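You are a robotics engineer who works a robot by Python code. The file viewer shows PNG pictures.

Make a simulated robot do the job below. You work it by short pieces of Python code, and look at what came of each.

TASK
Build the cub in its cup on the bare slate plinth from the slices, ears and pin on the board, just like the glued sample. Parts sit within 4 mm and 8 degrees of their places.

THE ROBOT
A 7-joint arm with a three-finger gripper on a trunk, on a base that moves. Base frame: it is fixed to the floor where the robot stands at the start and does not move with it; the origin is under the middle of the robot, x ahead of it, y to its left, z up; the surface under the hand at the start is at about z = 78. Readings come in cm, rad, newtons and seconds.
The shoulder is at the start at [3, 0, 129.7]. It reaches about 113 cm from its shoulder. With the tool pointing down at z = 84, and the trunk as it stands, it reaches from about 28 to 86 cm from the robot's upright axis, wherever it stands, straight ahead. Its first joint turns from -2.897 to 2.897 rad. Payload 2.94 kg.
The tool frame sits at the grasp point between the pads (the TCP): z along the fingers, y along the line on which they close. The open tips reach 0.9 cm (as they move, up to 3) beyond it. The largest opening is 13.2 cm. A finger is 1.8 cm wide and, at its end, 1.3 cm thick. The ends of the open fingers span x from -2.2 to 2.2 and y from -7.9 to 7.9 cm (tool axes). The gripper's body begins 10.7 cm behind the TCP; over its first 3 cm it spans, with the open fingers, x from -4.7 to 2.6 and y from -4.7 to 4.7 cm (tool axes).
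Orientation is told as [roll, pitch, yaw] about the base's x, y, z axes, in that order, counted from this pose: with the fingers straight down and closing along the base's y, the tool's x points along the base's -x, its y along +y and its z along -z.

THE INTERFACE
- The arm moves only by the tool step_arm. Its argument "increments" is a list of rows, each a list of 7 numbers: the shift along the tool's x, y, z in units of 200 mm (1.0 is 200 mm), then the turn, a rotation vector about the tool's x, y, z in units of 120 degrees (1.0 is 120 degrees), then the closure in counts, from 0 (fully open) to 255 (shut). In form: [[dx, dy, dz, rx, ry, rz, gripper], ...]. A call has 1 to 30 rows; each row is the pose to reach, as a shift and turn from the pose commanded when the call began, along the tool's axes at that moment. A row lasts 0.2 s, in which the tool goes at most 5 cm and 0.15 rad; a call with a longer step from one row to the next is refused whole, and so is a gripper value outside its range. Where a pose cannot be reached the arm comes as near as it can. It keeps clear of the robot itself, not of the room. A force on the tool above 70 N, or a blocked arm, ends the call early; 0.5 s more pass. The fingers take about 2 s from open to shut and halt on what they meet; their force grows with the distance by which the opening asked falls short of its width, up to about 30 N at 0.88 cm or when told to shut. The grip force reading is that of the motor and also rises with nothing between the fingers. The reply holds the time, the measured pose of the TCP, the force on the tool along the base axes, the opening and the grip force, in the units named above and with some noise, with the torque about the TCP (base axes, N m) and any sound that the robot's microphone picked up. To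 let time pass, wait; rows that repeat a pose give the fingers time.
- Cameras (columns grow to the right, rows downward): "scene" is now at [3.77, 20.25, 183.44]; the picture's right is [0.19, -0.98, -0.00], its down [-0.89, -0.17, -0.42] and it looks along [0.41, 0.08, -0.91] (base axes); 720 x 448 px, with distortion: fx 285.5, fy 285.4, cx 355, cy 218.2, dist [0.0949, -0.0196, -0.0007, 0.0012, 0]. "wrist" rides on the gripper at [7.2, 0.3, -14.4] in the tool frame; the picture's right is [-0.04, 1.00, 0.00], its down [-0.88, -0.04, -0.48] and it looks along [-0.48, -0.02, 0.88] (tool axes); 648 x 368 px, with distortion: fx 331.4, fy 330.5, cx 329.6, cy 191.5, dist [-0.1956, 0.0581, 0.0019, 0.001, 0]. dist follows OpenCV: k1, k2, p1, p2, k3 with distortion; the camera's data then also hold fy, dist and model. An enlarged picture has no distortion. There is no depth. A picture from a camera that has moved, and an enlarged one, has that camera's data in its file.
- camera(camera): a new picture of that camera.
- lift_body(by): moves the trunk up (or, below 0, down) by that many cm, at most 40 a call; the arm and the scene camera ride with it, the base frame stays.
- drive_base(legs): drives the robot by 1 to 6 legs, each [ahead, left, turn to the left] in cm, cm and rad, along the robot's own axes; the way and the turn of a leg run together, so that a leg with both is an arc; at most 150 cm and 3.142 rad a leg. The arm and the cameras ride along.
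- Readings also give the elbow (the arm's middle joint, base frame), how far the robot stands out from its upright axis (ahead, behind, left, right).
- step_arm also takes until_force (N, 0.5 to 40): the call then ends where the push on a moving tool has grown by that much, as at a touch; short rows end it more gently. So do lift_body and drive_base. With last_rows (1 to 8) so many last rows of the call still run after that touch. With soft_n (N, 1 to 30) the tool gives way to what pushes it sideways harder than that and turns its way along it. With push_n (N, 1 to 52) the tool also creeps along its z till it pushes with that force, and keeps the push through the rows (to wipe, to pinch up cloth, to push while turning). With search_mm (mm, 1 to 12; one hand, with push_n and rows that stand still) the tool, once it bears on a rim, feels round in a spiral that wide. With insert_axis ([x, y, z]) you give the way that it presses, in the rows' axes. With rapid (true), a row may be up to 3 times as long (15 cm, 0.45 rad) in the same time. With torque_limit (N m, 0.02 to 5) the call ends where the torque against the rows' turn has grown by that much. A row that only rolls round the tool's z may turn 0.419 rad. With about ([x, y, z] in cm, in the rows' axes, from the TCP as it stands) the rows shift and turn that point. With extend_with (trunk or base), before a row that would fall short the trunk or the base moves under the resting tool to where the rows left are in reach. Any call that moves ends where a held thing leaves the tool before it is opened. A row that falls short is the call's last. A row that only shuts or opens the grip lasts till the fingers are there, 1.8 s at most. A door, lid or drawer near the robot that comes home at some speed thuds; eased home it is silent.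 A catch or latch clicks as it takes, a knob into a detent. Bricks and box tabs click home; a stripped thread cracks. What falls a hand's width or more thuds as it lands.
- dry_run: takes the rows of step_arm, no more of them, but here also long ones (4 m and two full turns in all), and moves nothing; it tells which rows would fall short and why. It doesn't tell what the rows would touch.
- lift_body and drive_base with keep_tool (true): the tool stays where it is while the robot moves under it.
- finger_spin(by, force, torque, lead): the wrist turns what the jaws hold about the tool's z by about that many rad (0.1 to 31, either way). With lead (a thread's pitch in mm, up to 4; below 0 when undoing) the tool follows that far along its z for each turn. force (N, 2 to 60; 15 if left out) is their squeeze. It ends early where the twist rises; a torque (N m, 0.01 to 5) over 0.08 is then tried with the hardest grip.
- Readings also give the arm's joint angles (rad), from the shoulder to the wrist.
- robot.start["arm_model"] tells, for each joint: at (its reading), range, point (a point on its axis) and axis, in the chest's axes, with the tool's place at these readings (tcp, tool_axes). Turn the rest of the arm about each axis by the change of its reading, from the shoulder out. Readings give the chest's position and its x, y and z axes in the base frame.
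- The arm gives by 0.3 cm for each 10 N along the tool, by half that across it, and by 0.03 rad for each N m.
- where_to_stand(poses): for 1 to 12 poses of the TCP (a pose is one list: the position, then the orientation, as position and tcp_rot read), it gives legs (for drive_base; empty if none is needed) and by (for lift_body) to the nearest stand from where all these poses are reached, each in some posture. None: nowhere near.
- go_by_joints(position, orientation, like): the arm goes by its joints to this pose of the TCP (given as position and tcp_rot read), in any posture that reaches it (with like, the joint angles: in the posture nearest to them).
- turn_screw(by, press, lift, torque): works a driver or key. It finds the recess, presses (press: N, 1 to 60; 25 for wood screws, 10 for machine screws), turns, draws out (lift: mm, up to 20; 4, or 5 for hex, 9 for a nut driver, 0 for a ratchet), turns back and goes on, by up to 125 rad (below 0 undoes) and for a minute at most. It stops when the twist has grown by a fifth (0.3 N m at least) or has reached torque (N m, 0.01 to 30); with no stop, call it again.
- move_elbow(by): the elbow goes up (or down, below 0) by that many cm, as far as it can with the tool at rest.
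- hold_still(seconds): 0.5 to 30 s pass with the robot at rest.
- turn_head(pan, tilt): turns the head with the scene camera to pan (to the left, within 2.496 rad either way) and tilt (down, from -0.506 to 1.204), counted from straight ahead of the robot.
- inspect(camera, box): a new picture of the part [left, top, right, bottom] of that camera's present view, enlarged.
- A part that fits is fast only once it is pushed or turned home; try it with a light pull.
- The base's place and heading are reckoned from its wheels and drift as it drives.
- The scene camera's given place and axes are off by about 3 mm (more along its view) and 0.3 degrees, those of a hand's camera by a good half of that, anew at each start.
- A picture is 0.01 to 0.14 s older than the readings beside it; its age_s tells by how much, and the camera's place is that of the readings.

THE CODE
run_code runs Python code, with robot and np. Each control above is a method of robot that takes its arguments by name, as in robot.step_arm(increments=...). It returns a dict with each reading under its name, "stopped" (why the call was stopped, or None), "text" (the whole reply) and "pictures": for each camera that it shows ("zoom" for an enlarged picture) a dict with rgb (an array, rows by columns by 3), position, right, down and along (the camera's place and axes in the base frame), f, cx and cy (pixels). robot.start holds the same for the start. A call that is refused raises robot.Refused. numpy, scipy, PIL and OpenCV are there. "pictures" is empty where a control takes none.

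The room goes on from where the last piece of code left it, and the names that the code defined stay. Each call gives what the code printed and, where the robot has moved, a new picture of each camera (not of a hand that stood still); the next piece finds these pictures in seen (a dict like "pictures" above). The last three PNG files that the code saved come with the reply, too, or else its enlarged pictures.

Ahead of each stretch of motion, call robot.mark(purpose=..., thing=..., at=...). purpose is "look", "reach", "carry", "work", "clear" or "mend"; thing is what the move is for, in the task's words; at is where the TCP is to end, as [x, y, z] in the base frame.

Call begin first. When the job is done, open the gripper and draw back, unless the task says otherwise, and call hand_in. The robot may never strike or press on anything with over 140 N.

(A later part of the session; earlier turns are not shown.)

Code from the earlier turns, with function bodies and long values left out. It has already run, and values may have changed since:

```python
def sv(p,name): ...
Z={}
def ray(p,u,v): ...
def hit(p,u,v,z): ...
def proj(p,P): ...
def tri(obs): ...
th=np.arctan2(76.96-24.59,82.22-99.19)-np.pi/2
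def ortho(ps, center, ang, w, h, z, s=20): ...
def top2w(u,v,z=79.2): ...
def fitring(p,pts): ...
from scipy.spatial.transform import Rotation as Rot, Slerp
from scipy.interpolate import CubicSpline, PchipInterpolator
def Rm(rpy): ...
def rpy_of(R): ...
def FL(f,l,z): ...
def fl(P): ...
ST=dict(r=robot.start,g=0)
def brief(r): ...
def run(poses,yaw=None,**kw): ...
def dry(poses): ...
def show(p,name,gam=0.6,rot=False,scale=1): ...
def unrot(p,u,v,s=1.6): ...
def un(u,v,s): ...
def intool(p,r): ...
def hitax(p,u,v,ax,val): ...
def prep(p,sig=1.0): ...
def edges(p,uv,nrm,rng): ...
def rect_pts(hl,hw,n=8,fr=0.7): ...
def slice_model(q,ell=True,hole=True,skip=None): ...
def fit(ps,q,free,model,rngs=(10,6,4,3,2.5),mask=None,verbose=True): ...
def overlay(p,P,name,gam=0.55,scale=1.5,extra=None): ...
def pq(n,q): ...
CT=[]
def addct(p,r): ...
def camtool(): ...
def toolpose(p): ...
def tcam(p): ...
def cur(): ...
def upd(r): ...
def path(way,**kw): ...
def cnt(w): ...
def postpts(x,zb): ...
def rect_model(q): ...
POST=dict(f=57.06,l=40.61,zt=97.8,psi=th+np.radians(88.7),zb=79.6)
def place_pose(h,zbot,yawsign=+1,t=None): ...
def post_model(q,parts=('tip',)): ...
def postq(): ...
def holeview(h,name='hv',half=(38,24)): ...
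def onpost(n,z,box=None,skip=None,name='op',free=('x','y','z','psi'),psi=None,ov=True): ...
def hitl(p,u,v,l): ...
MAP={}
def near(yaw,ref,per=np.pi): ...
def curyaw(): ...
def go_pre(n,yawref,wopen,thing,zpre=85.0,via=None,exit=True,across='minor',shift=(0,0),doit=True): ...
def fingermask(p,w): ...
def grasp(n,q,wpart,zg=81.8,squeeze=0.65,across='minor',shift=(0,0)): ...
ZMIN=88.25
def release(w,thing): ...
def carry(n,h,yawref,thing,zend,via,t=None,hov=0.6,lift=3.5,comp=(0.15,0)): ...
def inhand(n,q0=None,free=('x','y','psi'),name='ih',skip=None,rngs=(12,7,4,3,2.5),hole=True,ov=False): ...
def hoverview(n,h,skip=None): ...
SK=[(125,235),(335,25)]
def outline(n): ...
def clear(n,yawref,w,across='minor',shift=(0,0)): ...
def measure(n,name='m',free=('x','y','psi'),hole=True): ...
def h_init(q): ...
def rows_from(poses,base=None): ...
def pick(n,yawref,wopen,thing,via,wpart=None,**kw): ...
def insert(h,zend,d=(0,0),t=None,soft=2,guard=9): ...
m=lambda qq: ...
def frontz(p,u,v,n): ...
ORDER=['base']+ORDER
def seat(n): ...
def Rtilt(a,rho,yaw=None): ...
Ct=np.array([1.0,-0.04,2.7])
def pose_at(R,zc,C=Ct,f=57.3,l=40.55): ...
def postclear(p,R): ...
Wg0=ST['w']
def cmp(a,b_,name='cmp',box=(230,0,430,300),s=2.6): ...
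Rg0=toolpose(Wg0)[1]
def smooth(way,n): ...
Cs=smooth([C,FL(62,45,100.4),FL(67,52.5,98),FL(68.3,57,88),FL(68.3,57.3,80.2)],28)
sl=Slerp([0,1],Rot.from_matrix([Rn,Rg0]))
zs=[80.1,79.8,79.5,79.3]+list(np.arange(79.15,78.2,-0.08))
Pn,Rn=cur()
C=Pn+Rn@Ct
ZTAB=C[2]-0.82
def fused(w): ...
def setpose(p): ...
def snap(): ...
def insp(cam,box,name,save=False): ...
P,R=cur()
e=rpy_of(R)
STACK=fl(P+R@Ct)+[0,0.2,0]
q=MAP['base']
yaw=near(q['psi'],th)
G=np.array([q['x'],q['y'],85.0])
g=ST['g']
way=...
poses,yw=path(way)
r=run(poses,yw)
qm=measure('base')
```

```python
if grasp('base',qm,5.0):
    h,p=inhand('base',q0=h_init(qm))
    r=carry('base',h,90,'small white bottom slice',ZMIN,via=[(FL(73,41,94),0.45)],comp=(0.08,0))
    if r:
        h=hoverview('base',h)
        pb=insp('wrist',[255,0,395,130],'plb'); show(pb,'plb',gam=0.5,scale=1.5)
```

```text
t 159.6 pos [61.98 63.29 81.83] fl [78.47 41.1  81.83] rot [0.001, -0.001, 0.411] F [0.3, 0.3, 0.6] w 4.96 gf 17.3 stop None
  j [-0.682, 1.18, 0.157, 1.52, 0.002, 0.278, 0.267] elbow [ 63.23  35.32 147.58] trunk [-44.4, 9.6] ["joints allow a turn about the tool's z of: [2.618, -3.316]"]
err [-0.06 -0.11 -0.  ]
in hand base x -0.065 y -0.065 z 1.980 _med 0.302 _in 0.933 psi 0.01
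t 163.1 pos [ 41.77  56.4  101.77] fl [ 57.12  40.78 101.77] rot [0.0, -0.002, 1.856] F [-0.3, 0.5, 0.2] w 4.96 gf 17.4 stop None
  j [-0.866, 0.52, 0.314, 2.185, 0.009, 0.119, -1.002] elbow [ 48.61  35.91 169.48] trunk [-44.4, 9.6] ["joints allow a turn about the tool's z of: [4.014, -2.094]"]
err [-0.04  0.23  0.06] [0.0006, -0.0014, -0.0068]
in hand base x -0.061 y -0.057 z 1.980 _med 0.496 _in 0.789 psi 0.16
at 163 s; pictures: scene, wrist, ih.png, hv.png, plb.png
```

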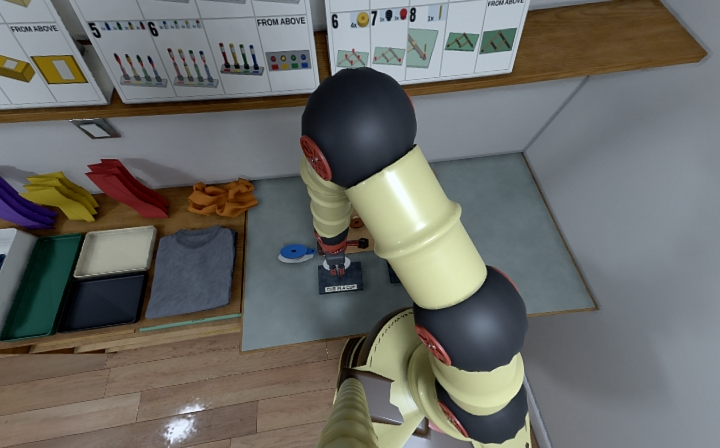

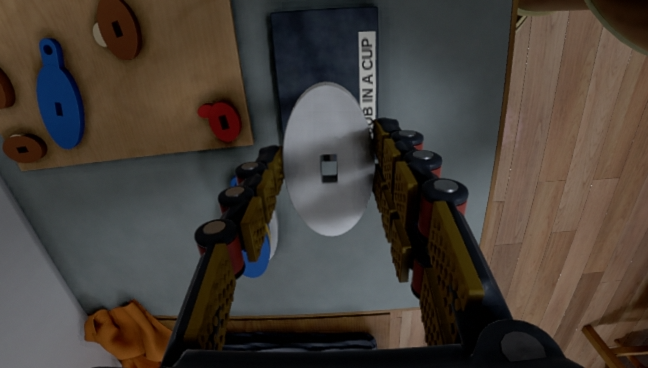

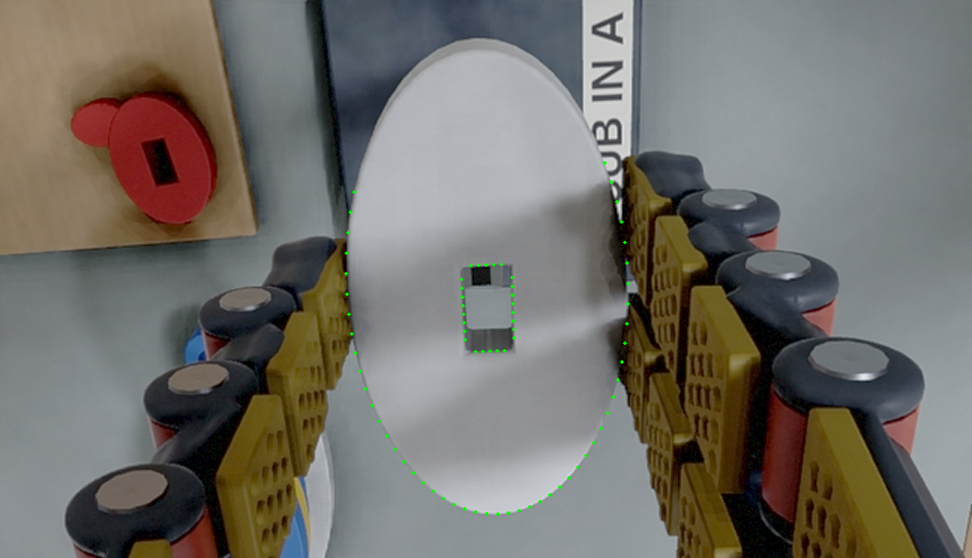

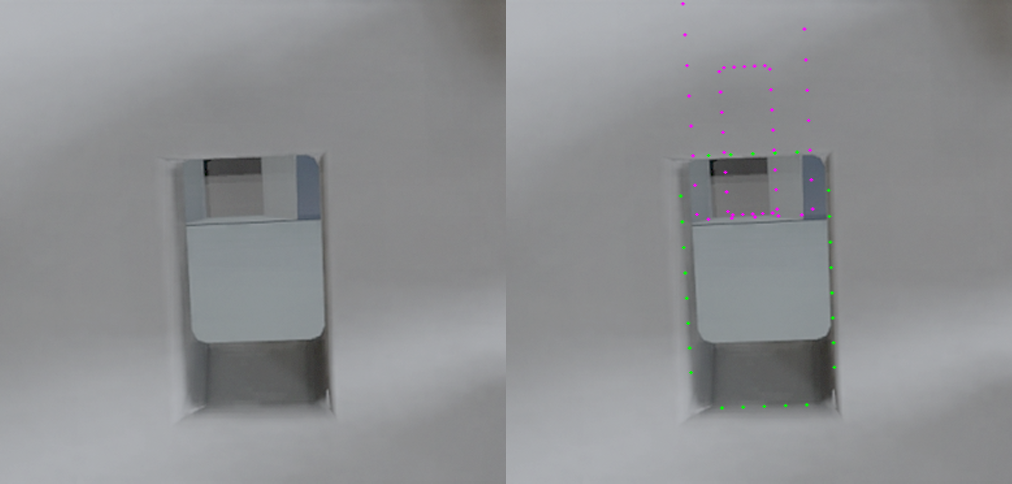

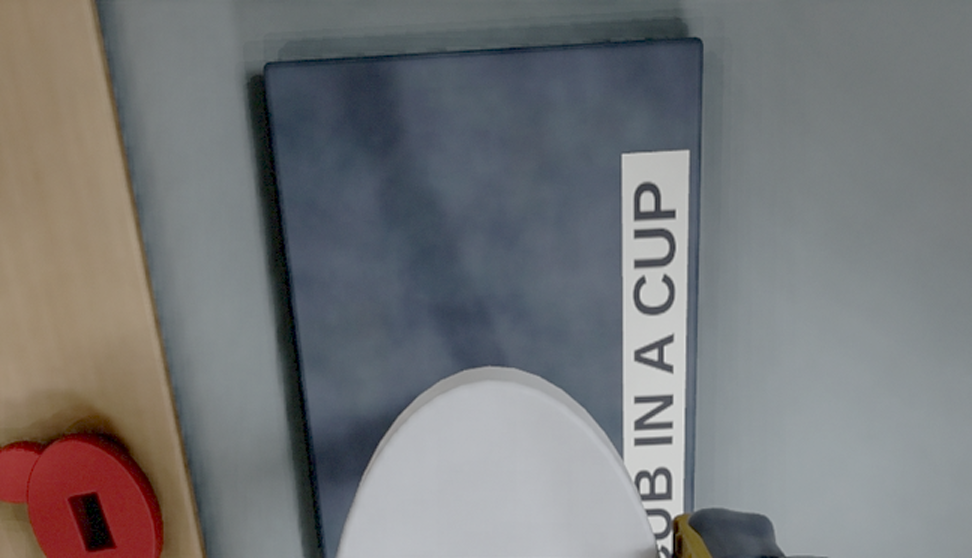

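```python
def plinth_model(q):
    # x along the long side (+ = left), y across (+ = toward the robot); only the right end, seen from yaw +90
    Ps=[];Ts=[]
    def line(a,b_,n):
        a=np.array(a,float);b_=np.array(b_,float); Ps.append(a+np.linspace(0,1,n)[:,None]*(b_-a)); Ts.append(np.tile((b_-a)/np.linalg.norm(b_-a),(n,1)))
    line((-q['e'],-5),(-q['e'],5),25); line((-8,q['fr']),(-2,q['fr']),15); line((-q['le'],3.8),(-q['le'],5.0),6); line((-5.8,q['lo']),(-1.5,q['lo']),15); line((-5.8,q['li']),(-4.5,q['li']),6)
    P=np.vstack(Ps);T=np.vstack(Ts); R=Rot.from_euler('z',q['psi']).as_matrix()
    return np.c_[P,np.zeros(len(P))]@R.T+[q['x'],q['y'],q['z']],np.c_[T,np.zeros(len(T))]@R.T
c=FL(POST['f']+0.07,POST['l']+0.01,79.8)
qp=dict(x=c[0],y=c[1],z=79.8,psi=POST['psi'],e=8.5,fr=5.5,le=6.05,lo=5.2,li=3.5)
qp=fit([pb],qp,['psi','e','fr','le','lo','li'],plinth_model,rngs=(7,4,3,2.5)); print({k:round(float(v),3) for k,v in qp.items()},np.degrees(qp['psi']-th))
overlay(pb,plinth_model(qp)[0],'ov')
r=insert(h,ZMIN,d=(0.06,0.01))
if r['stopped'] is None:
    release(6.6,'small white bottom slice')
    q,p=onpost('base',80.9,skip=SK)
```

```text
{'x': 42.007, 'y': 56.311, 'z': 79.8, 'psi': 1.862, 'e': 8.616, 'fr': 5.208, 'le': 6.111, 'lo': 5.207, 'li': 3.471, '_med': 0.07, '_n': 65.0, '_in': 1.0} 88.75155462777629
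correction [ 0.11 -0.22  0.  ]
t 169.7 pos [41.89 56.15 88.33] fl [57.16 40.5  88.33] rot [0.001, -0.001, 1.865] F [-1.5, -0.1, -0.5] w 4.96 gf 17.3 stop None
  j [-0.855, 0.791, 0.454, 1.967, -0.026, -0.073, -0.986] elbow [ 55.8   39.38 156.98] trunk [-44.4, 9.6] ["joints allow a turn about the tool's z of: [6.283, -4.712]"]
end [57.22 40.47 88.33] hole at [57.28 40.53 85.25] [0.0009, -0.0008, 0.0008] [0.02, 0.0, -0.01]
t 170.7 pos [41.94 56.18 88.24] fl [57.22 40.52 88.24] rot [-0.003, 0.001, 1.869] F [-0.2, -0.4, 1.1] w 6.67 gf 0.0 stop None
  j [-0.859, 0.791, 0.459, 1.965, 0.017, -0.077, -1.03] elbow [ 55.94  39.33 156.83] trunk [-44.4, 9.6] ['mean force: [-0.44, 0.57, 0.41]', "joints allow a turn about the tool's z of: [6.283, -4.712]"]
base on post f,l,z [57.31 40.56 81.  ] psi-th 88.5 a 4.500 b 2.500 hl 1.690 hw 0.890 _med 0.062 _in 1.000
at 171 s; pictures: scene, wrist, ov.png, op.png
```

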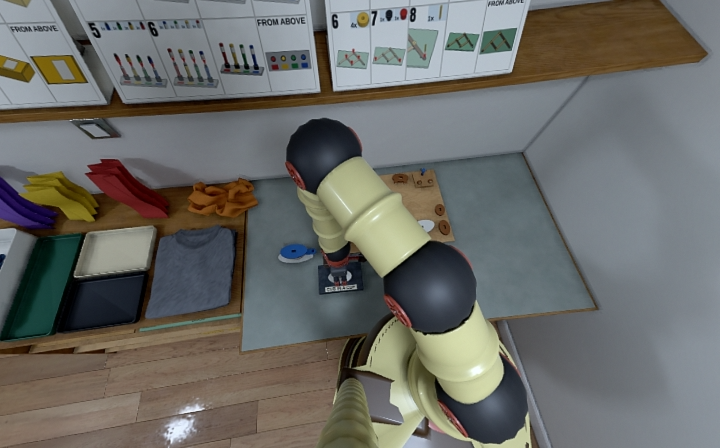

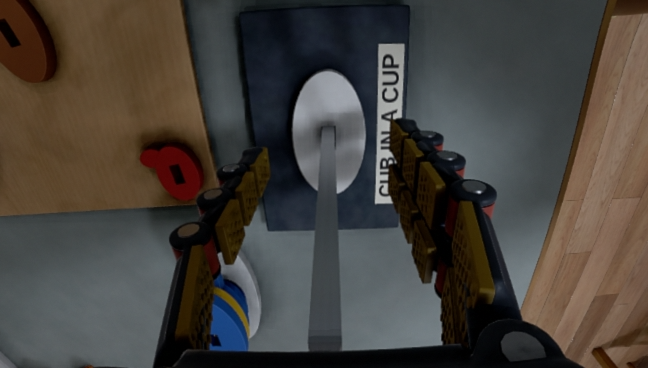

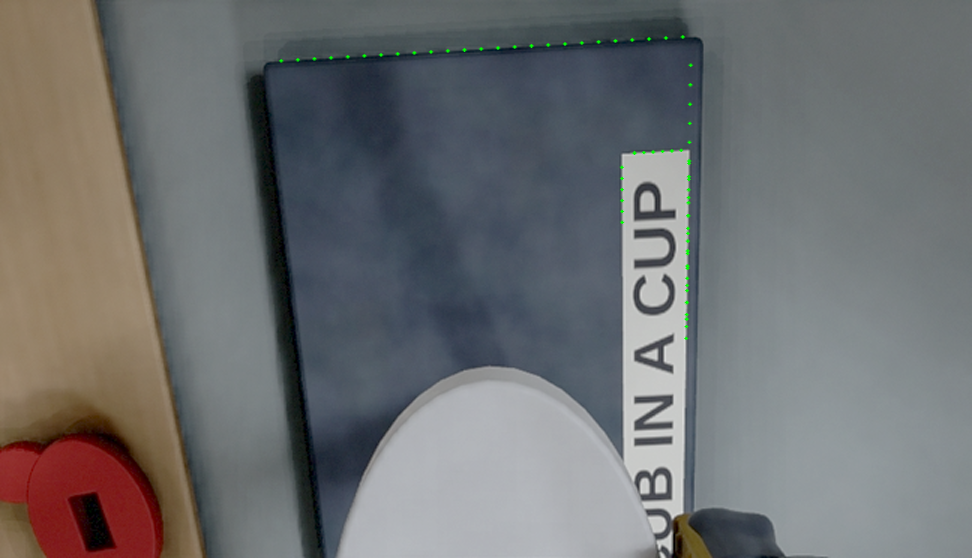

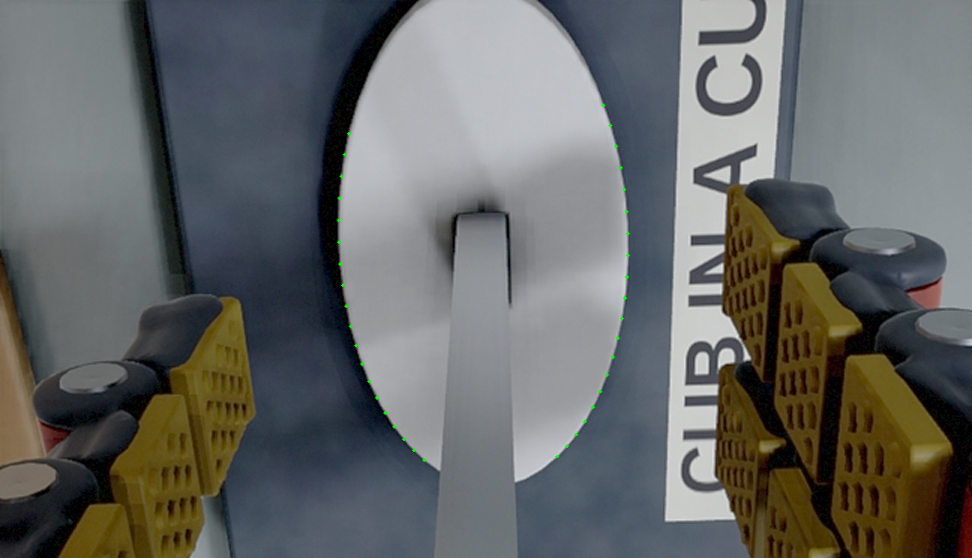

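```python
P,R=cur(); y0=curyaw(); g=ST['g']; G=FL(STACK[0],STACK[1],88.6); yaw=POST['psi']
way=[(P+FL(0,1.0,1.6),[0,0,y0],g),(P+FL(0.6,5.5,2.6),[0,0,y0],g),(FL(66,54.5,90.3),[0,0,yaw],cnt(7.6)),(G,[0,0,yaw],cnt(7.6))]
poses,yw=path(way,vmax=3.2); dry(poses)
robot.mark(purpose='mend',thing='parked stack of slices, back onto the post',at=[float(G[0]),float(G[1]),81.2])
r=run(poses,yw); ST['gy']=yaw; print('err',fl(cur()[0]-G))
ps=insp('wrist',[240,10,420,250],'stk')
c=FL(STACK[0],STACK[1],0)
qt=dict(x=c[0],y=c[1],z=ZTAB+6.6,psi=POST['psi'],a=5.2,b=2.8,hl=1.69,hw=.89)
mt=lambda qq:slice_model(qq,skip=[(125,235)])
qt=fit([ps],qt,['x','y','psi'],mt,rngs=(12,7,4,3,2.5)); pq('top slice',qt)
qb=dict(qt,z=ZTAB+1.1,a=7.2,b=3.0)
overlay(ps,mt(qt)[0],'ov',extra=slice_model(qb,hole=False)[0],scale=1.8)
show(insp('scene',[268,232,328,272],'stks'),'stks',gam=0.6,scale=1.5)
```

```text
10 rows: every row is in reach
t 173.1 pos [47.46 75.94 88.57] fl [68.56 57.61 88.57] rot [0.005, -0.001, 1.86] F [-0.2, -0.7, -0.1] w 7.57 gf 0.0 stop None
  j [-1.005, 0.983, 0.267, 1.557, 0.009, 0.33, -0.867] elbow [ 54.52  45.75 153.62] trunk [-44.4, 9.6] ["joints allow a turn about the tool's z of: [3.84, -2.094]"]
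err [ 0.07  0.03 -0.01]
top slice f,l,z [68.52 57.42 84.54] psi-th 88.8 a 5.200 b 2.800 hl 1.690 hw 0.890 _med 0.274 _in 1.000
at 173 s; pictures: scene, wrist, ov.png, stks.png
```

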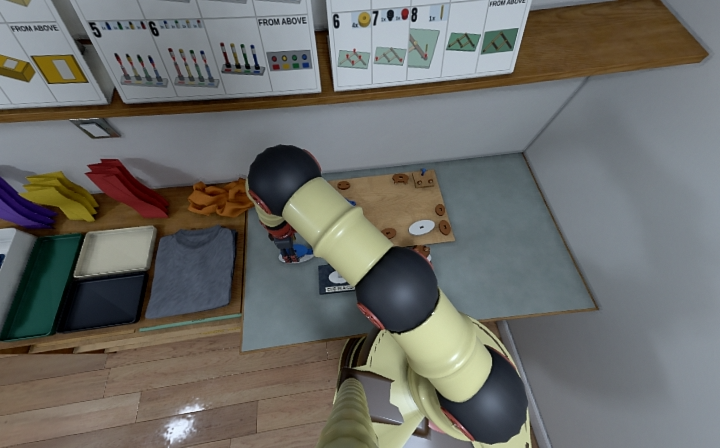

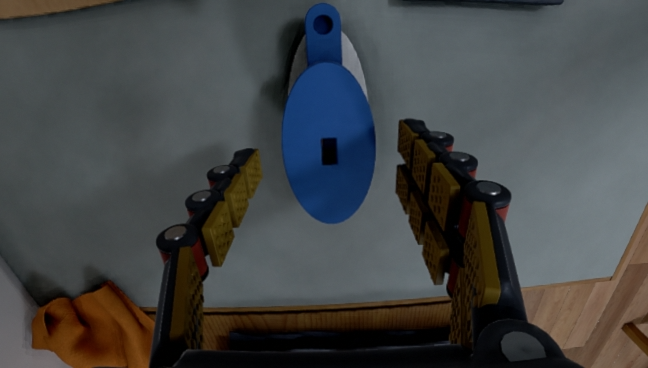

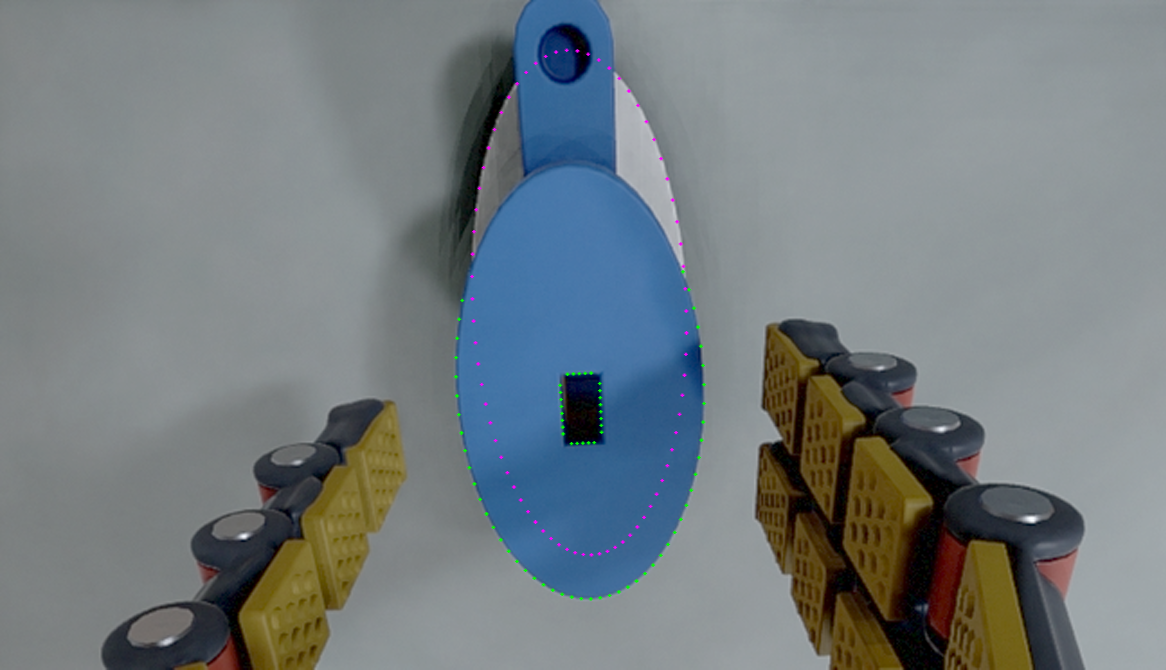

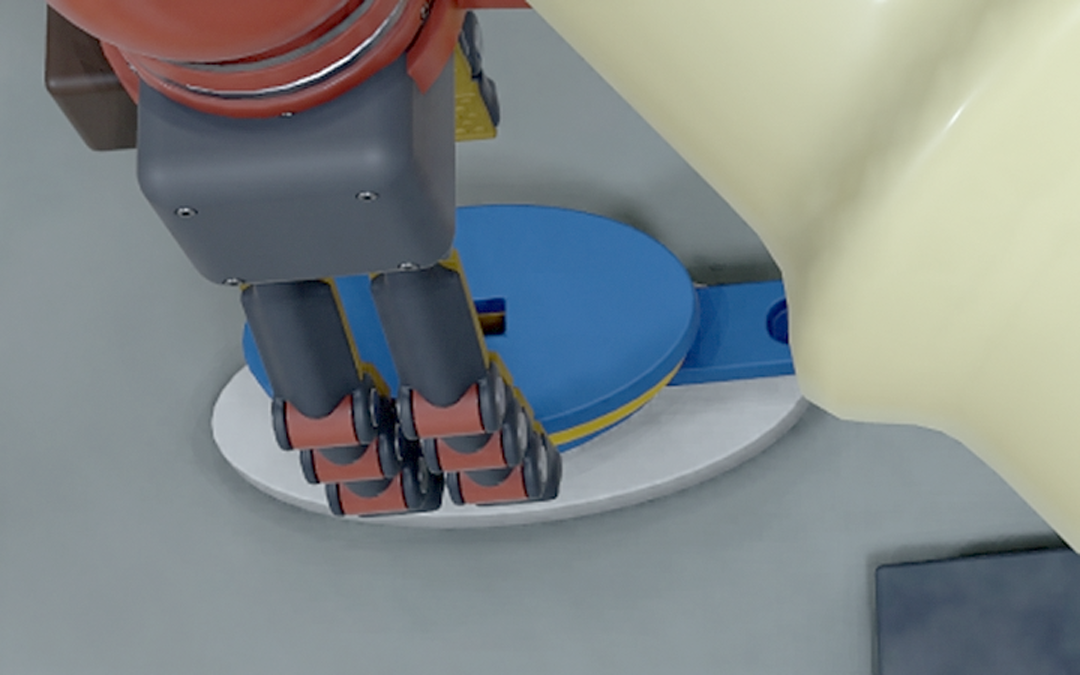

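```python
P,R=cur(); yaw=qt['psi']; Rg=Rm([0,0,yaw]); G=np.array([qt['x'],qt['y'],81.15])-Rg@[0,-0.05,0]; g=ST['g']
poses=[(np.r_[G[:2],z],Rg,g) for z in list(np.linspace(P[2]-0.3,81.7,12))+[81.35,81.15]]+[(G,Rg,cnt(5.2))]
r=run(poses,yaw,until_force=5); print('err',fl(cur()[0]-G))
P,R=cur()
pi_=tcam(insp('wrist',[225,10,435,368],'stk2'))
ht=dict(x=0,y=-0.05,z=P[2]-ZTAB-6.6,psi=0,a=5.2,b=2.8,hl=1.69,hw=.89)
mt=lambda qq:slice_model(qq,skip=[(305,55)])
ht=fit([pi_],ht,['x','y','psi'],mt,rngs=(10,7,4,3,2.5)); print({k:round(float(v),3) for k,v in ht.items()})
hs=dict(ht,z=P[2]-ZTAB-1.1,a=7.2,b=3.0)
overlay(pi_,mt(ht)[0],'ov',extra=slice_model(hs,hole=False)[0],scale=2.0); Wg1=ST['w']
```

```text
t 177.8 pos [47.5  75.62 81.22] fl [68.5  57.3  81.22] rot [-0.001, 0.001, 1.862] F [-0.4, -0.3, 0.0] w 5.98 gf 23.1 stop None
  j [-1.007, 1.124, 0.288, 1.445, -0.009, 0.276, -0.85] elbow [ 55.8   47.26 146.97] trunk [-44.4, 9.6] ["joints allow a turn about the tool's z of: [3.84, -2.094]"]
err [-0.   -0.08  0.08]
{'x': 0.045, 'y': -0.09, 'z': -3.305, 'psi': 0.001, 'a': 5.2, 'b': 2.8, 'hl': 1.69, 'hw': 0.89, '_med': 0.557, '_n': 75.0, '_in': 0.773}
at 178 s; pictures: scene, wrist, ov.png
```

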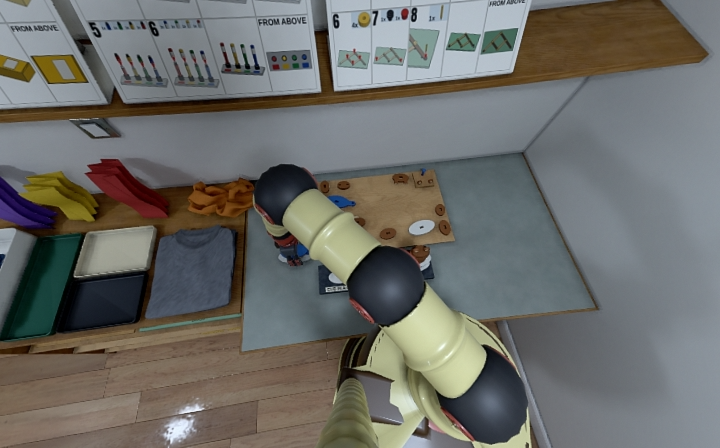

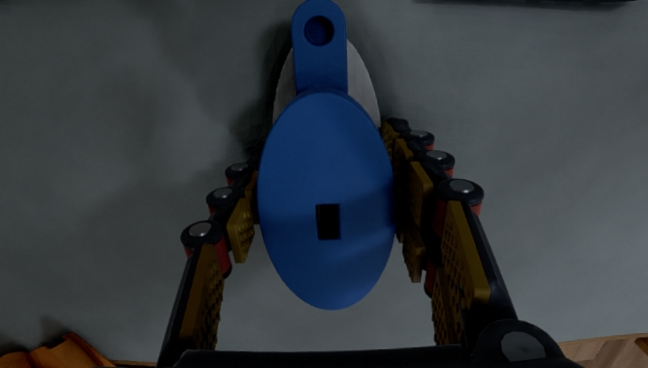

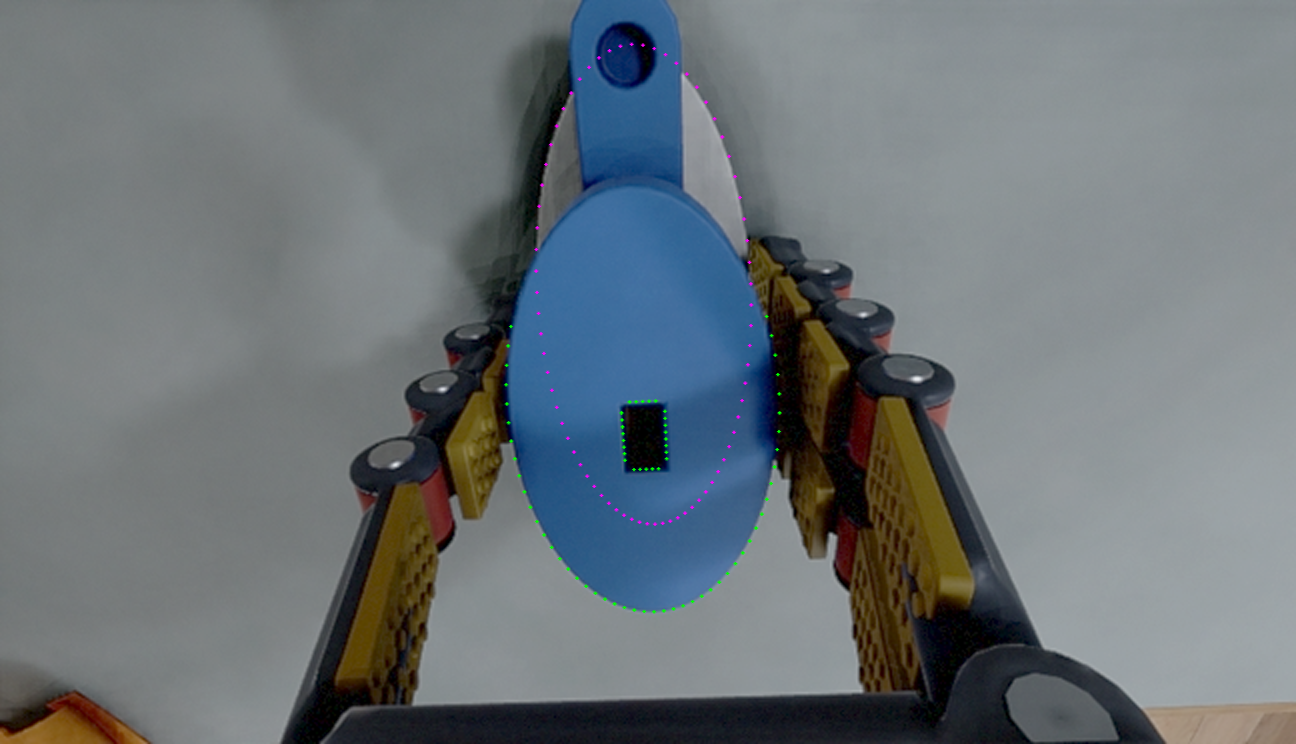

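```python
ht2=fit([pi_],ht,['x','y','z','psi'],mt,rngs=(5,4,3,2.5)); print({k:round(float(v),3) for k,v in ht2.items()})
hs=dict(x=ht2['x'],y=(ht2['y']-0.05)/2,z=P[2]-ZTAB-1.1,psi=ht2['psi'],a=7.2,b=3.0)
yaw=POST['psi']+hs['psi']; Rh=Rm([0,0,yaw]); Ph=FL(POST['f']+0.05,POST['l'],POST['zt']+0.7)-Rh@[hs['x'],hs['y'],hs['z']+1.1]
Ps=smooth([P,P+[0,0,6],FL(66.5,54,99.5),FL(60.5,45.5,103),Ph+FL(0.5,0.8,0.5),Ph],28)
poses=[(p_,Rh,ST['g']) for p_ in Ps]; dry(poses)
robot.mark(purpose='mend',thing='stack of slices, back onto the post',at=[float(Ph[0]),float(Ph[1]),ZMIN])
r=run(poses,yaw); ST['py']=yaw; print('err',fl(cur()[0]-Ph),(rpy_of(cur()[1])-[0,0,yaw]).round(4).tolist())
cmp(Wg1,ST['w'],box=(230,0,430,330),s=2.3)
def plinth_model2(q):
    P,T=plinth_model(q); k=np.r_[0:25,40:67]; return P[k],T[k]
def locate(name='plb2',sel=None):
    p=insp('wrist',[255,0,395,130],name)
    m=plinth_model2 if sel is None else (lambda q:tuple(a[sel] for a in plinth_model(q)))
    q=fit([p],qp,['x','y'],m,rngs=(10,6,4,3,2.5)); c=fl(np.array([q['x'],q['y'],0])); print('post by plinth',c[:2],'d',c[0]-POST['f'],c[1]-POST['l'],q['_med'],q['_in'])
    overlay(p,m(q)[0],name); return (c[0]-POST['f'],c[1]-POST['l'])
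dd=locate(sel=np.r_[0:7,17:25,40:61])
```

```text
{'x': -0.13, 'y': -0.11, 'z': -3.137, 'psi': -0.004, 'a': 5.2, 'b': 2.8, 'hl': 1.69, 'hw': 0.89, '_med': 0.13, '_n': 75.0, '_in': 0.933}
28 rows: every row is in reach
t 183.7 pos [ 41.91  56.25 101.93] fl [ 57.21  40.59 101.93] rot [-0.001, 0.001, 1.862] F [0.1, 0.6, -2.5] w 5.98 gf 23.6 stop None
  j [-0.86, 0.442, 0.438, 2.117, -0.012, 0.141, -0.993] elbow [ 47.72  34.77 169.4 ] trunk [-44.4, 9.6] ["joints allow a turn about the tool's z of: [4.014, -1.92]"]
err [-0.03  0.08 -0.12] [-0.0015, 0.0014, 0.0036]
post by plinth [57.36 40.74] d 0.11057249163464888 0.13147275804673342 0.07073852376864366 0.9714285714285714
at 184 s; pictures: scene, wrist, cmp.png, plb2.png
```

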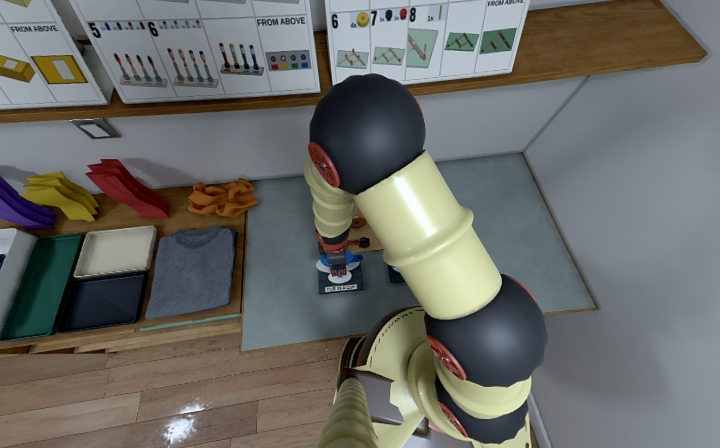

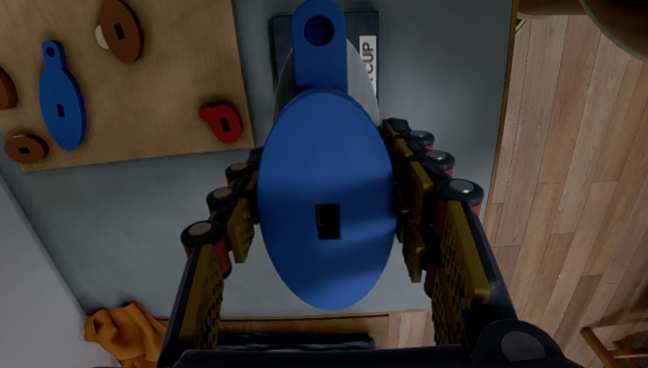

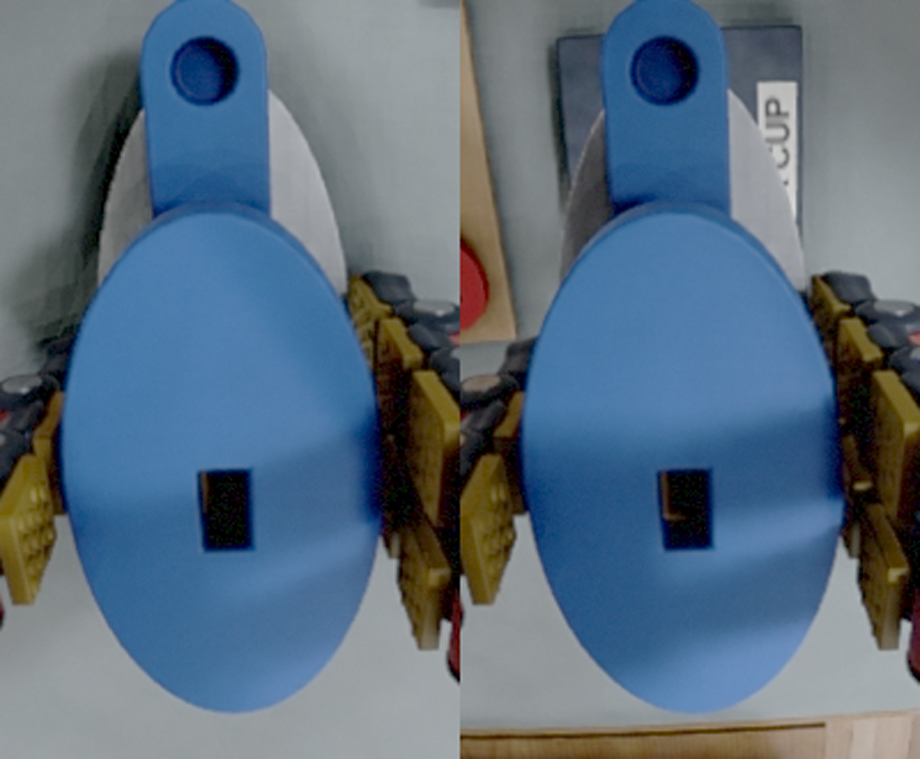

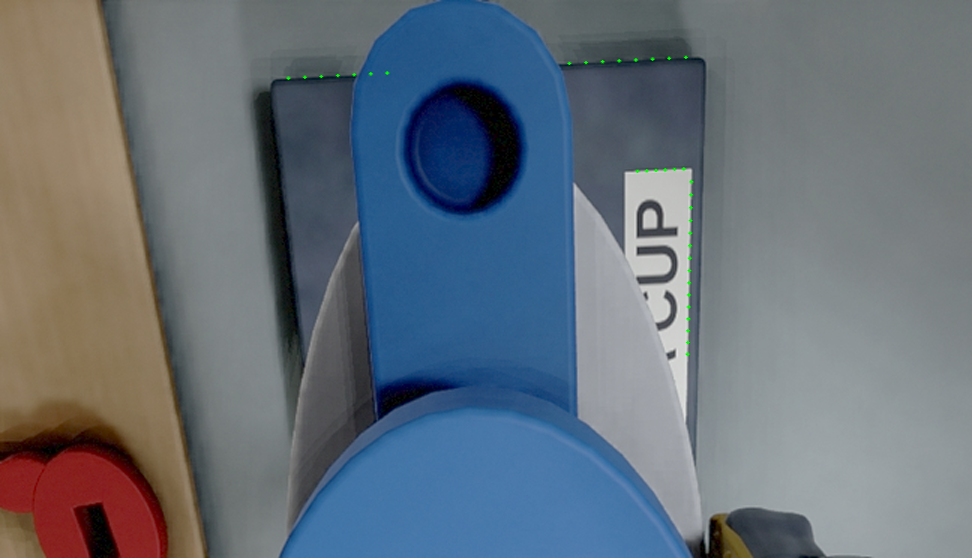

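```python
def circ_model(q,arc=(0,360)):
    t=np.radians(np.linspace(arc[0],arc[1],36,endpoint=False))
    return np.c_[q['x']+q['r']*np.cos(t),q['y']+q['r']*np.sin(t),0*t+q['z']],np.c_[-np.sin(t),np.cos(t),0*t]
ph=Z['hlonghole']; c=hit(ph,332,215,79.82)
qc=fit([ph],dict(x=c[0],y=c[1],z=79.82,r=0.55),['x','y','r'],circ_model,rngs=(8,5,3,2.5)); c=fl(np.array([qc['x'],qc['y'],0])); print('handle hole',c,qc['r'],qc['_med'],'offset',c[:2]-[73.44,28.21])
HOFF=c[1]-28.21
pt=tcam(Z['plb2']); c=hit(pt,*un(463,147,1.5),hs['z']-3.3)
qc2=fit([pt],dict(x=c[0],y=c[1],z=hs['z']-3.3,r=0.55),['x','y','r'],circ_model,rngs=(8,5,3,2.5)); print('in hand: hole',{k:round(float(v),3) for k,v in qc2.items()},'-> centre x',qc2['x']-HOFF)
ms=lambda qq:slice_model(qq,hole=False,skip=[(68,292),(325,38)])
for z in (2.1,2.25):
    q=fit([pt],dict(hs,z=z),['x','y'],ms,rngs=(6,4,3,2.5)); print({k:round(float(v),3) for k,v in q.items()})
overlay(pt,ms(q)[0],'ov',extra=circ_model(qc2)[0]);
```

```text
handle hole [73.36 35.34  0.  ] 0.556880476260935 0.3274453494014923 offset [-0.08  7.13]
in hand: hole {'x': 7.075, 'y': -0.113, 'z': -1.105, 'r': 0.552, '_med': 0.316, '_n': 36.0, '_in': 1.0} -> centre x -0.05899874917173076
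{'x': -0.051, 'y': -0.071, 'z': 2.1, 'psi': -0.004, 'a': 7.2, 'b': 3.0, '_med': 0.363, '_n': 12.0, '_in': 0.833}
{'x': -0.02, 'y': -0.073, 'z': 2.25, 'psi': -0.004, 'a': 7.2, 'b': 3.0, '_med': 0.204, '_n': 12.0, '_in': 0.833}
at 184 s; pictures: ov.png
```

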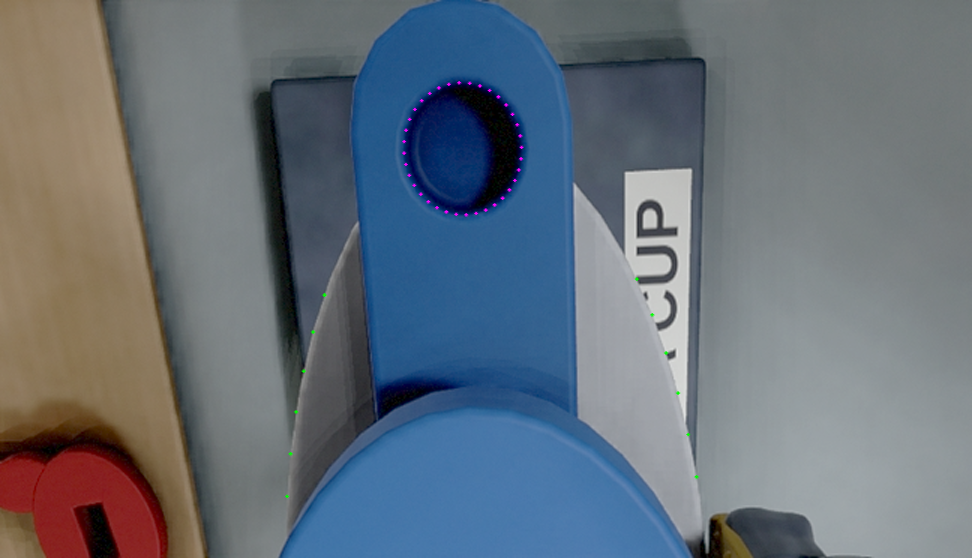

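```python
hs.update(x=-0.05,y=-0.075,psi=-0.002)
r=insert(hs,97.6,d=(0.09,0.10),guard=6)
cmp(Wg1,ST['w'],box=(230,0,430,330),s=2.3)
```

```text
correction [0.08 0.1  0.  ]
t 186.6 pos [41.98 56.31 97.6 ] fl [57.29 40.63 97.6 ] rot [0.0, 0.001, 1.862] F [-0.1, -1.5, -1.2] w 5.98 gf 23.2 stop None
  j [-0.86, 0.532, 0.48, 2.056, -0.026, 0.07, -0.979] elbow [ 50.54  36.45 165.4 ] trunk [-44.4, 9.6] ["joints allow a turn about the tool's z of: [5.411, -1.92]"]
end [57.24 40.56 97.64] hole at [57.31 40.61 94.34] [-0.0001, 0.0018, 0.0014] [-0.02, 0.01, -0.02]
at 187 s; pictures: scene, wrist, cmp.png
```

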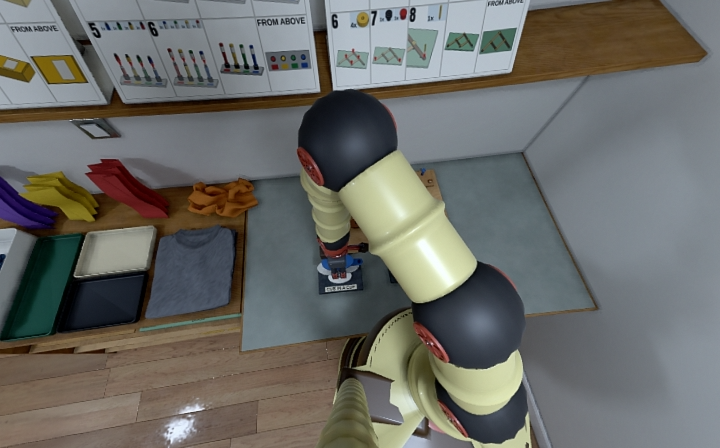

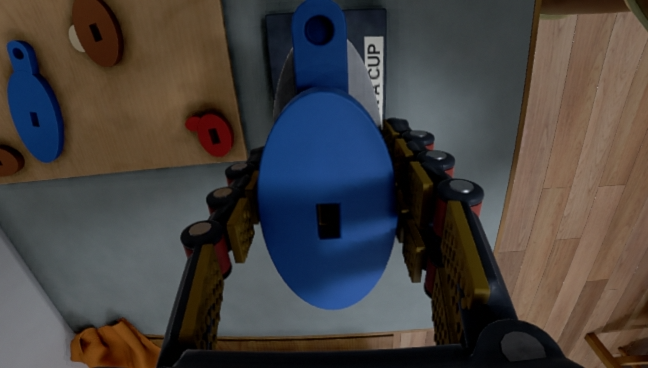

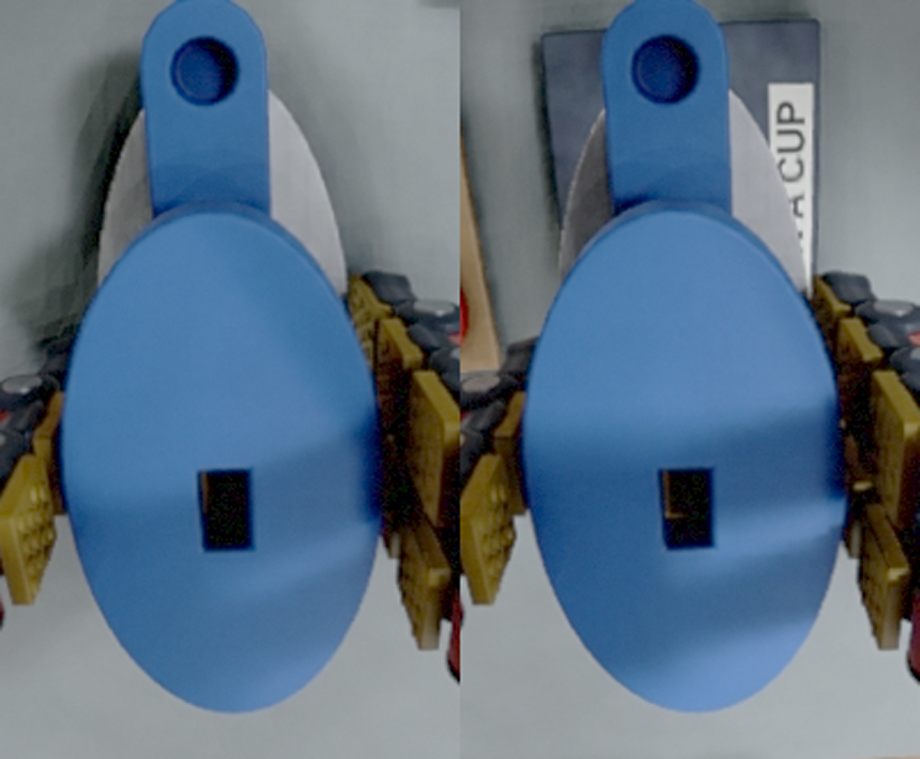

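```python
P,R=cur(); g=ST['g']; D=P[2]-88.05
dz=[0.2]+list(np.linspace(0.65,D-0.4,16))+[D-0.12,D]
r=run([(P-[0,0,x],R,g) for x in dz],until_force=8,soft_n=2); print(fl(cur()[0]))
cmp(Wg1,ST['w'],box=(230,0,430,360),s=2.0)
if r['stopped'] is None:
    release(7.4,'stack of slices')
    q,p=onpost('blue5',87.5,skip=SK)
```

```text
t 191.2 pos [41.98 56.16 88.03] fl [57.25 40.48 88.03] rot [0.001, 0.001, 1.859] F [-0.4, -1.9, -2.1] w 5.98 gf 23.7 stop None
  j [-0.86, 0.597, 0.794, 1.742, -0.12, 0.007, -0.883] elbow [ 52.95  37.92 156.36] trunk [-44.4, 9.6] ["joints allow a turn about the tool's z of: [6.283, -4.712]"]
[57.22 40.51 88.05]
t 192.2 pos [41.92 56.29 88.1 ] fl [57.23 40.63 88.1 ] rot [-0.001, -0.004, 1.861] F [0.4, 0.5, 0.3] w 7.36 gf 0.1 stop None
  j [-0.857, 0.623, 0.752, 1.772, -0.113, -0.012, -0.894] elbow [ 53.28  37.91 156.34] trunk [-44.4, 9.6] ['mean force: [-0.6, -0.98, -0.77]', "joints allow a turn about the tool's z of: [6.283, -4.712]"]
blue5 on post f,l,z [57.21 40.62 87.61] psi-th 88.5 a 5.200 b 2.800 hl 1.690 hw 0.890 _med 0.198 _in 0.974
at 192 s; pictures: scene, wrist, cmp.png, op.png
```

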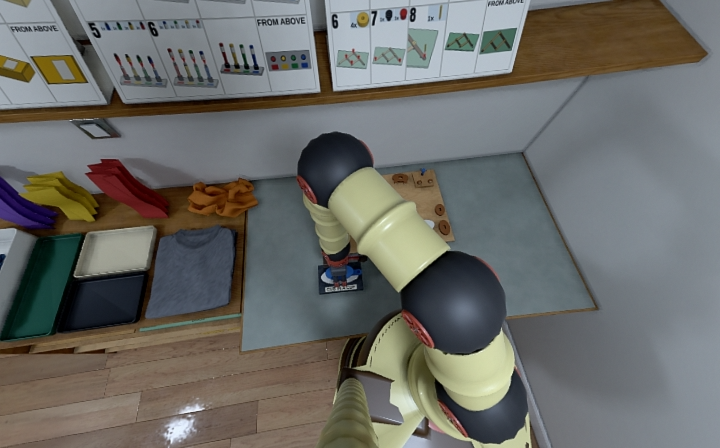

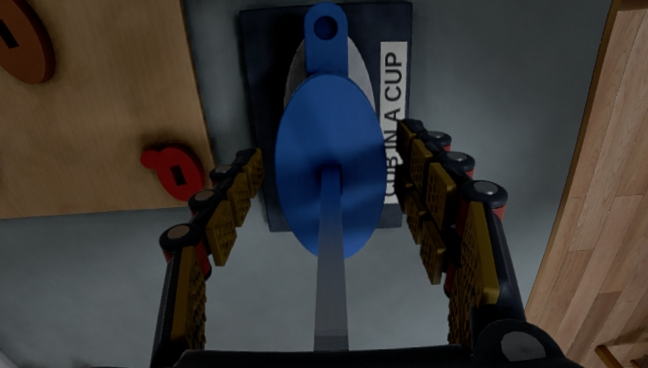

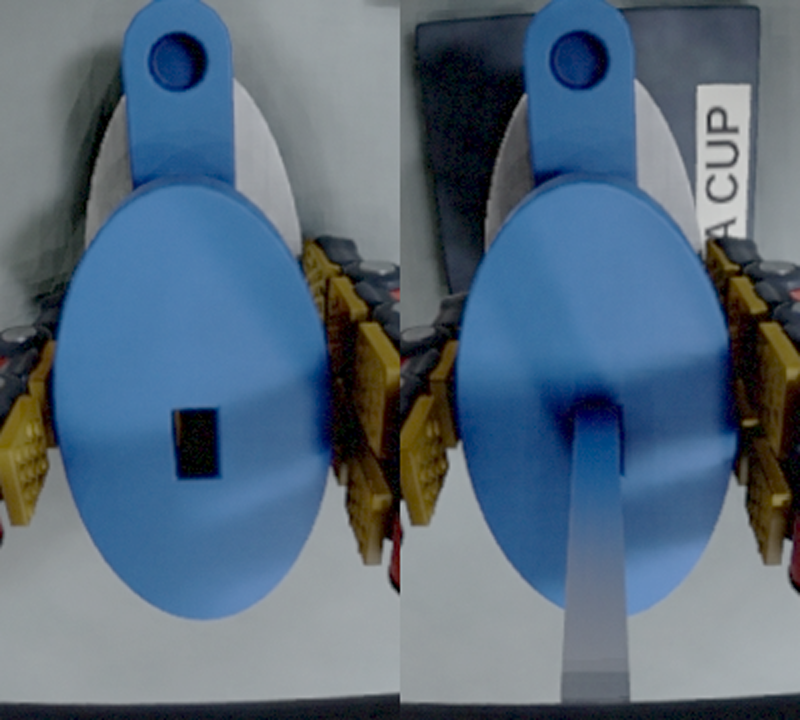

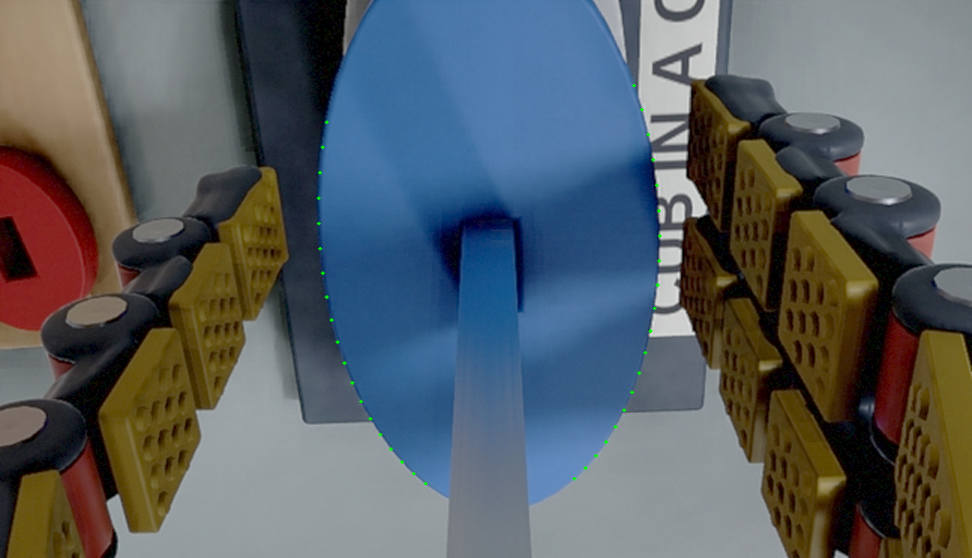

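```python
POST.update(f=57.28,l=40.61,zb=79.85)
def seat(n): return 79.85+1.1*ORDER.index(n)
def go_pre(n,yawref,wopen,thing,zpre=85.0,via=None,exit=(-5.3,2.6),across='minor',shift=(0,0),doit=True):
    q=MAP[n]; yaw=near(q['psi']+(0 if across=='minor' else np.pi/2),th+np.radians(yawref))
    G=np.array([q['x'],q['y'],zpre])+Rm([0,0,yaw])@[shift[0],shift[1],0]
    P,R=cur(); y0=curyaw(); g0=ST['g']; way=[]
    if exit: way+=[(P+FL(0,0.18*exit[0],0.62*exit[1]),[0,0,y0],g0),(P+FL(0.5,exit[0],exit[1]),[0,0,y0],g0)]
    for (V,fr) in (via or []): way.append((V,[0,0,y0+fr*(yaw-y0)],cnt(wopen) if fr>0.3 else g0))
    way.append((G,[0,0,yaw],cnt(wopen)))
    poses,yw=path(way)
    if len(poses)>30: poses,yw=path(way,vmax=4.6,wmax=0.145)
    r=robot.dry_run(increments=rows_from(poses))
    if 'every row is in reach' not in r['text'] or not doit: print(len(poses),r['text']); return None
    robot.mark(purpose='reach',thing=thing,at=[float(G[0]),float(G[1]),81.8])
    r=run(poses,yw); ST['gy']=yaw; print('err',fl(cur()[0]-G)); return r
qm=pick('hshort',76,7.3,'blue slice with the short handle',via=[(FL(66,35.3,92),0.25),(FL(84,38,88.5),0.85)],exit=(-5.0,4.2))
if qm:
    h,p=inhand('hshort',q0=h_init(qm))
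    r=carry('hshort',h,90,'blue slice with the short handle',seat('hshort')+3.1,via=[(FL(80,39.5,92.5),0.4)],comp=(0.15,-0.05))
    if r: h=hoverview('hshort',h)
```

```text
t 195.4 pos [74.6  64.8  85.13] fl [90.94 38.65 85.13] rot [-0.002, 0.001, 1.644] F [0.5, 0.3, 0.3] w 7.36 gf 0.1 stop None
  j [-0.588, 1.194, 0.267, 1.086, -0.002, 0.59, -1.059] elbow [ 64.61  31.48 144.24] trunk [-44.4, 9.6] ["joints allow a turn about the tool's z of: [4.014, -1.92]"]
err [ 0.03 -0.22  0.09]
hshort f,l,z [90.93 38.72 79.82] psi-th -103.8 a 5.500 b 2.900 hl 1.690 hw 0.890 hx 0.000 hy 0.000 _med 0.211 _in 0.987
  moved from map [-0.02 -0.14  0.  ] -0.1
t 198.8 pos [74.59 64.98 81.79] fl [90.99 38.82 81.79] rot [0.0, 0.003, 1.644] F [-0.1, -0.3, 1.6] w 5.76 gf 17.6 stop None
  j [-0.59, 1.267, 0.262, 1.025, -0.003, 0.583, -1.056] elbow [ 64.97  31.33 141.08] trunk [-44.4, 9.6] ["joints allow a turn about the tool's z of: [4.014, -1.92]"]
err [ 0.06  0.15 -0.  ]
in hand hshort x 0.022 y -0.061 z 1.978 _med 0.279 _in 0.893 psi 0.38
t 202.0 pos [ 41.97  56.19 101.49] fl [ 57.25  40.52 101.49] rot [0.001, -0.004, 1.864] F [-1.2, 0.1, 0.3] w 5.76 gf 17.4 stop None
  j [-0.857, 0.351, 0.59, 2.021, 0.019, 0.175, -1.031] elbow [ 46.95  34.31 168.63] trunk [-44.4, 9.6] ["joints allow a turn about the tool's z of: [4.014, -1.92]"]
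err [ 0.03 -0.09 -0.27] [0.0003, -0.0031, -0.0033]
in hand hshort x 0.026 y -0.059 z 1.978 _med 0.297 _in 0.842 psi 0.29
at 202 s; pictures: scene, wrist, m.png, ih.png, hv.png
```

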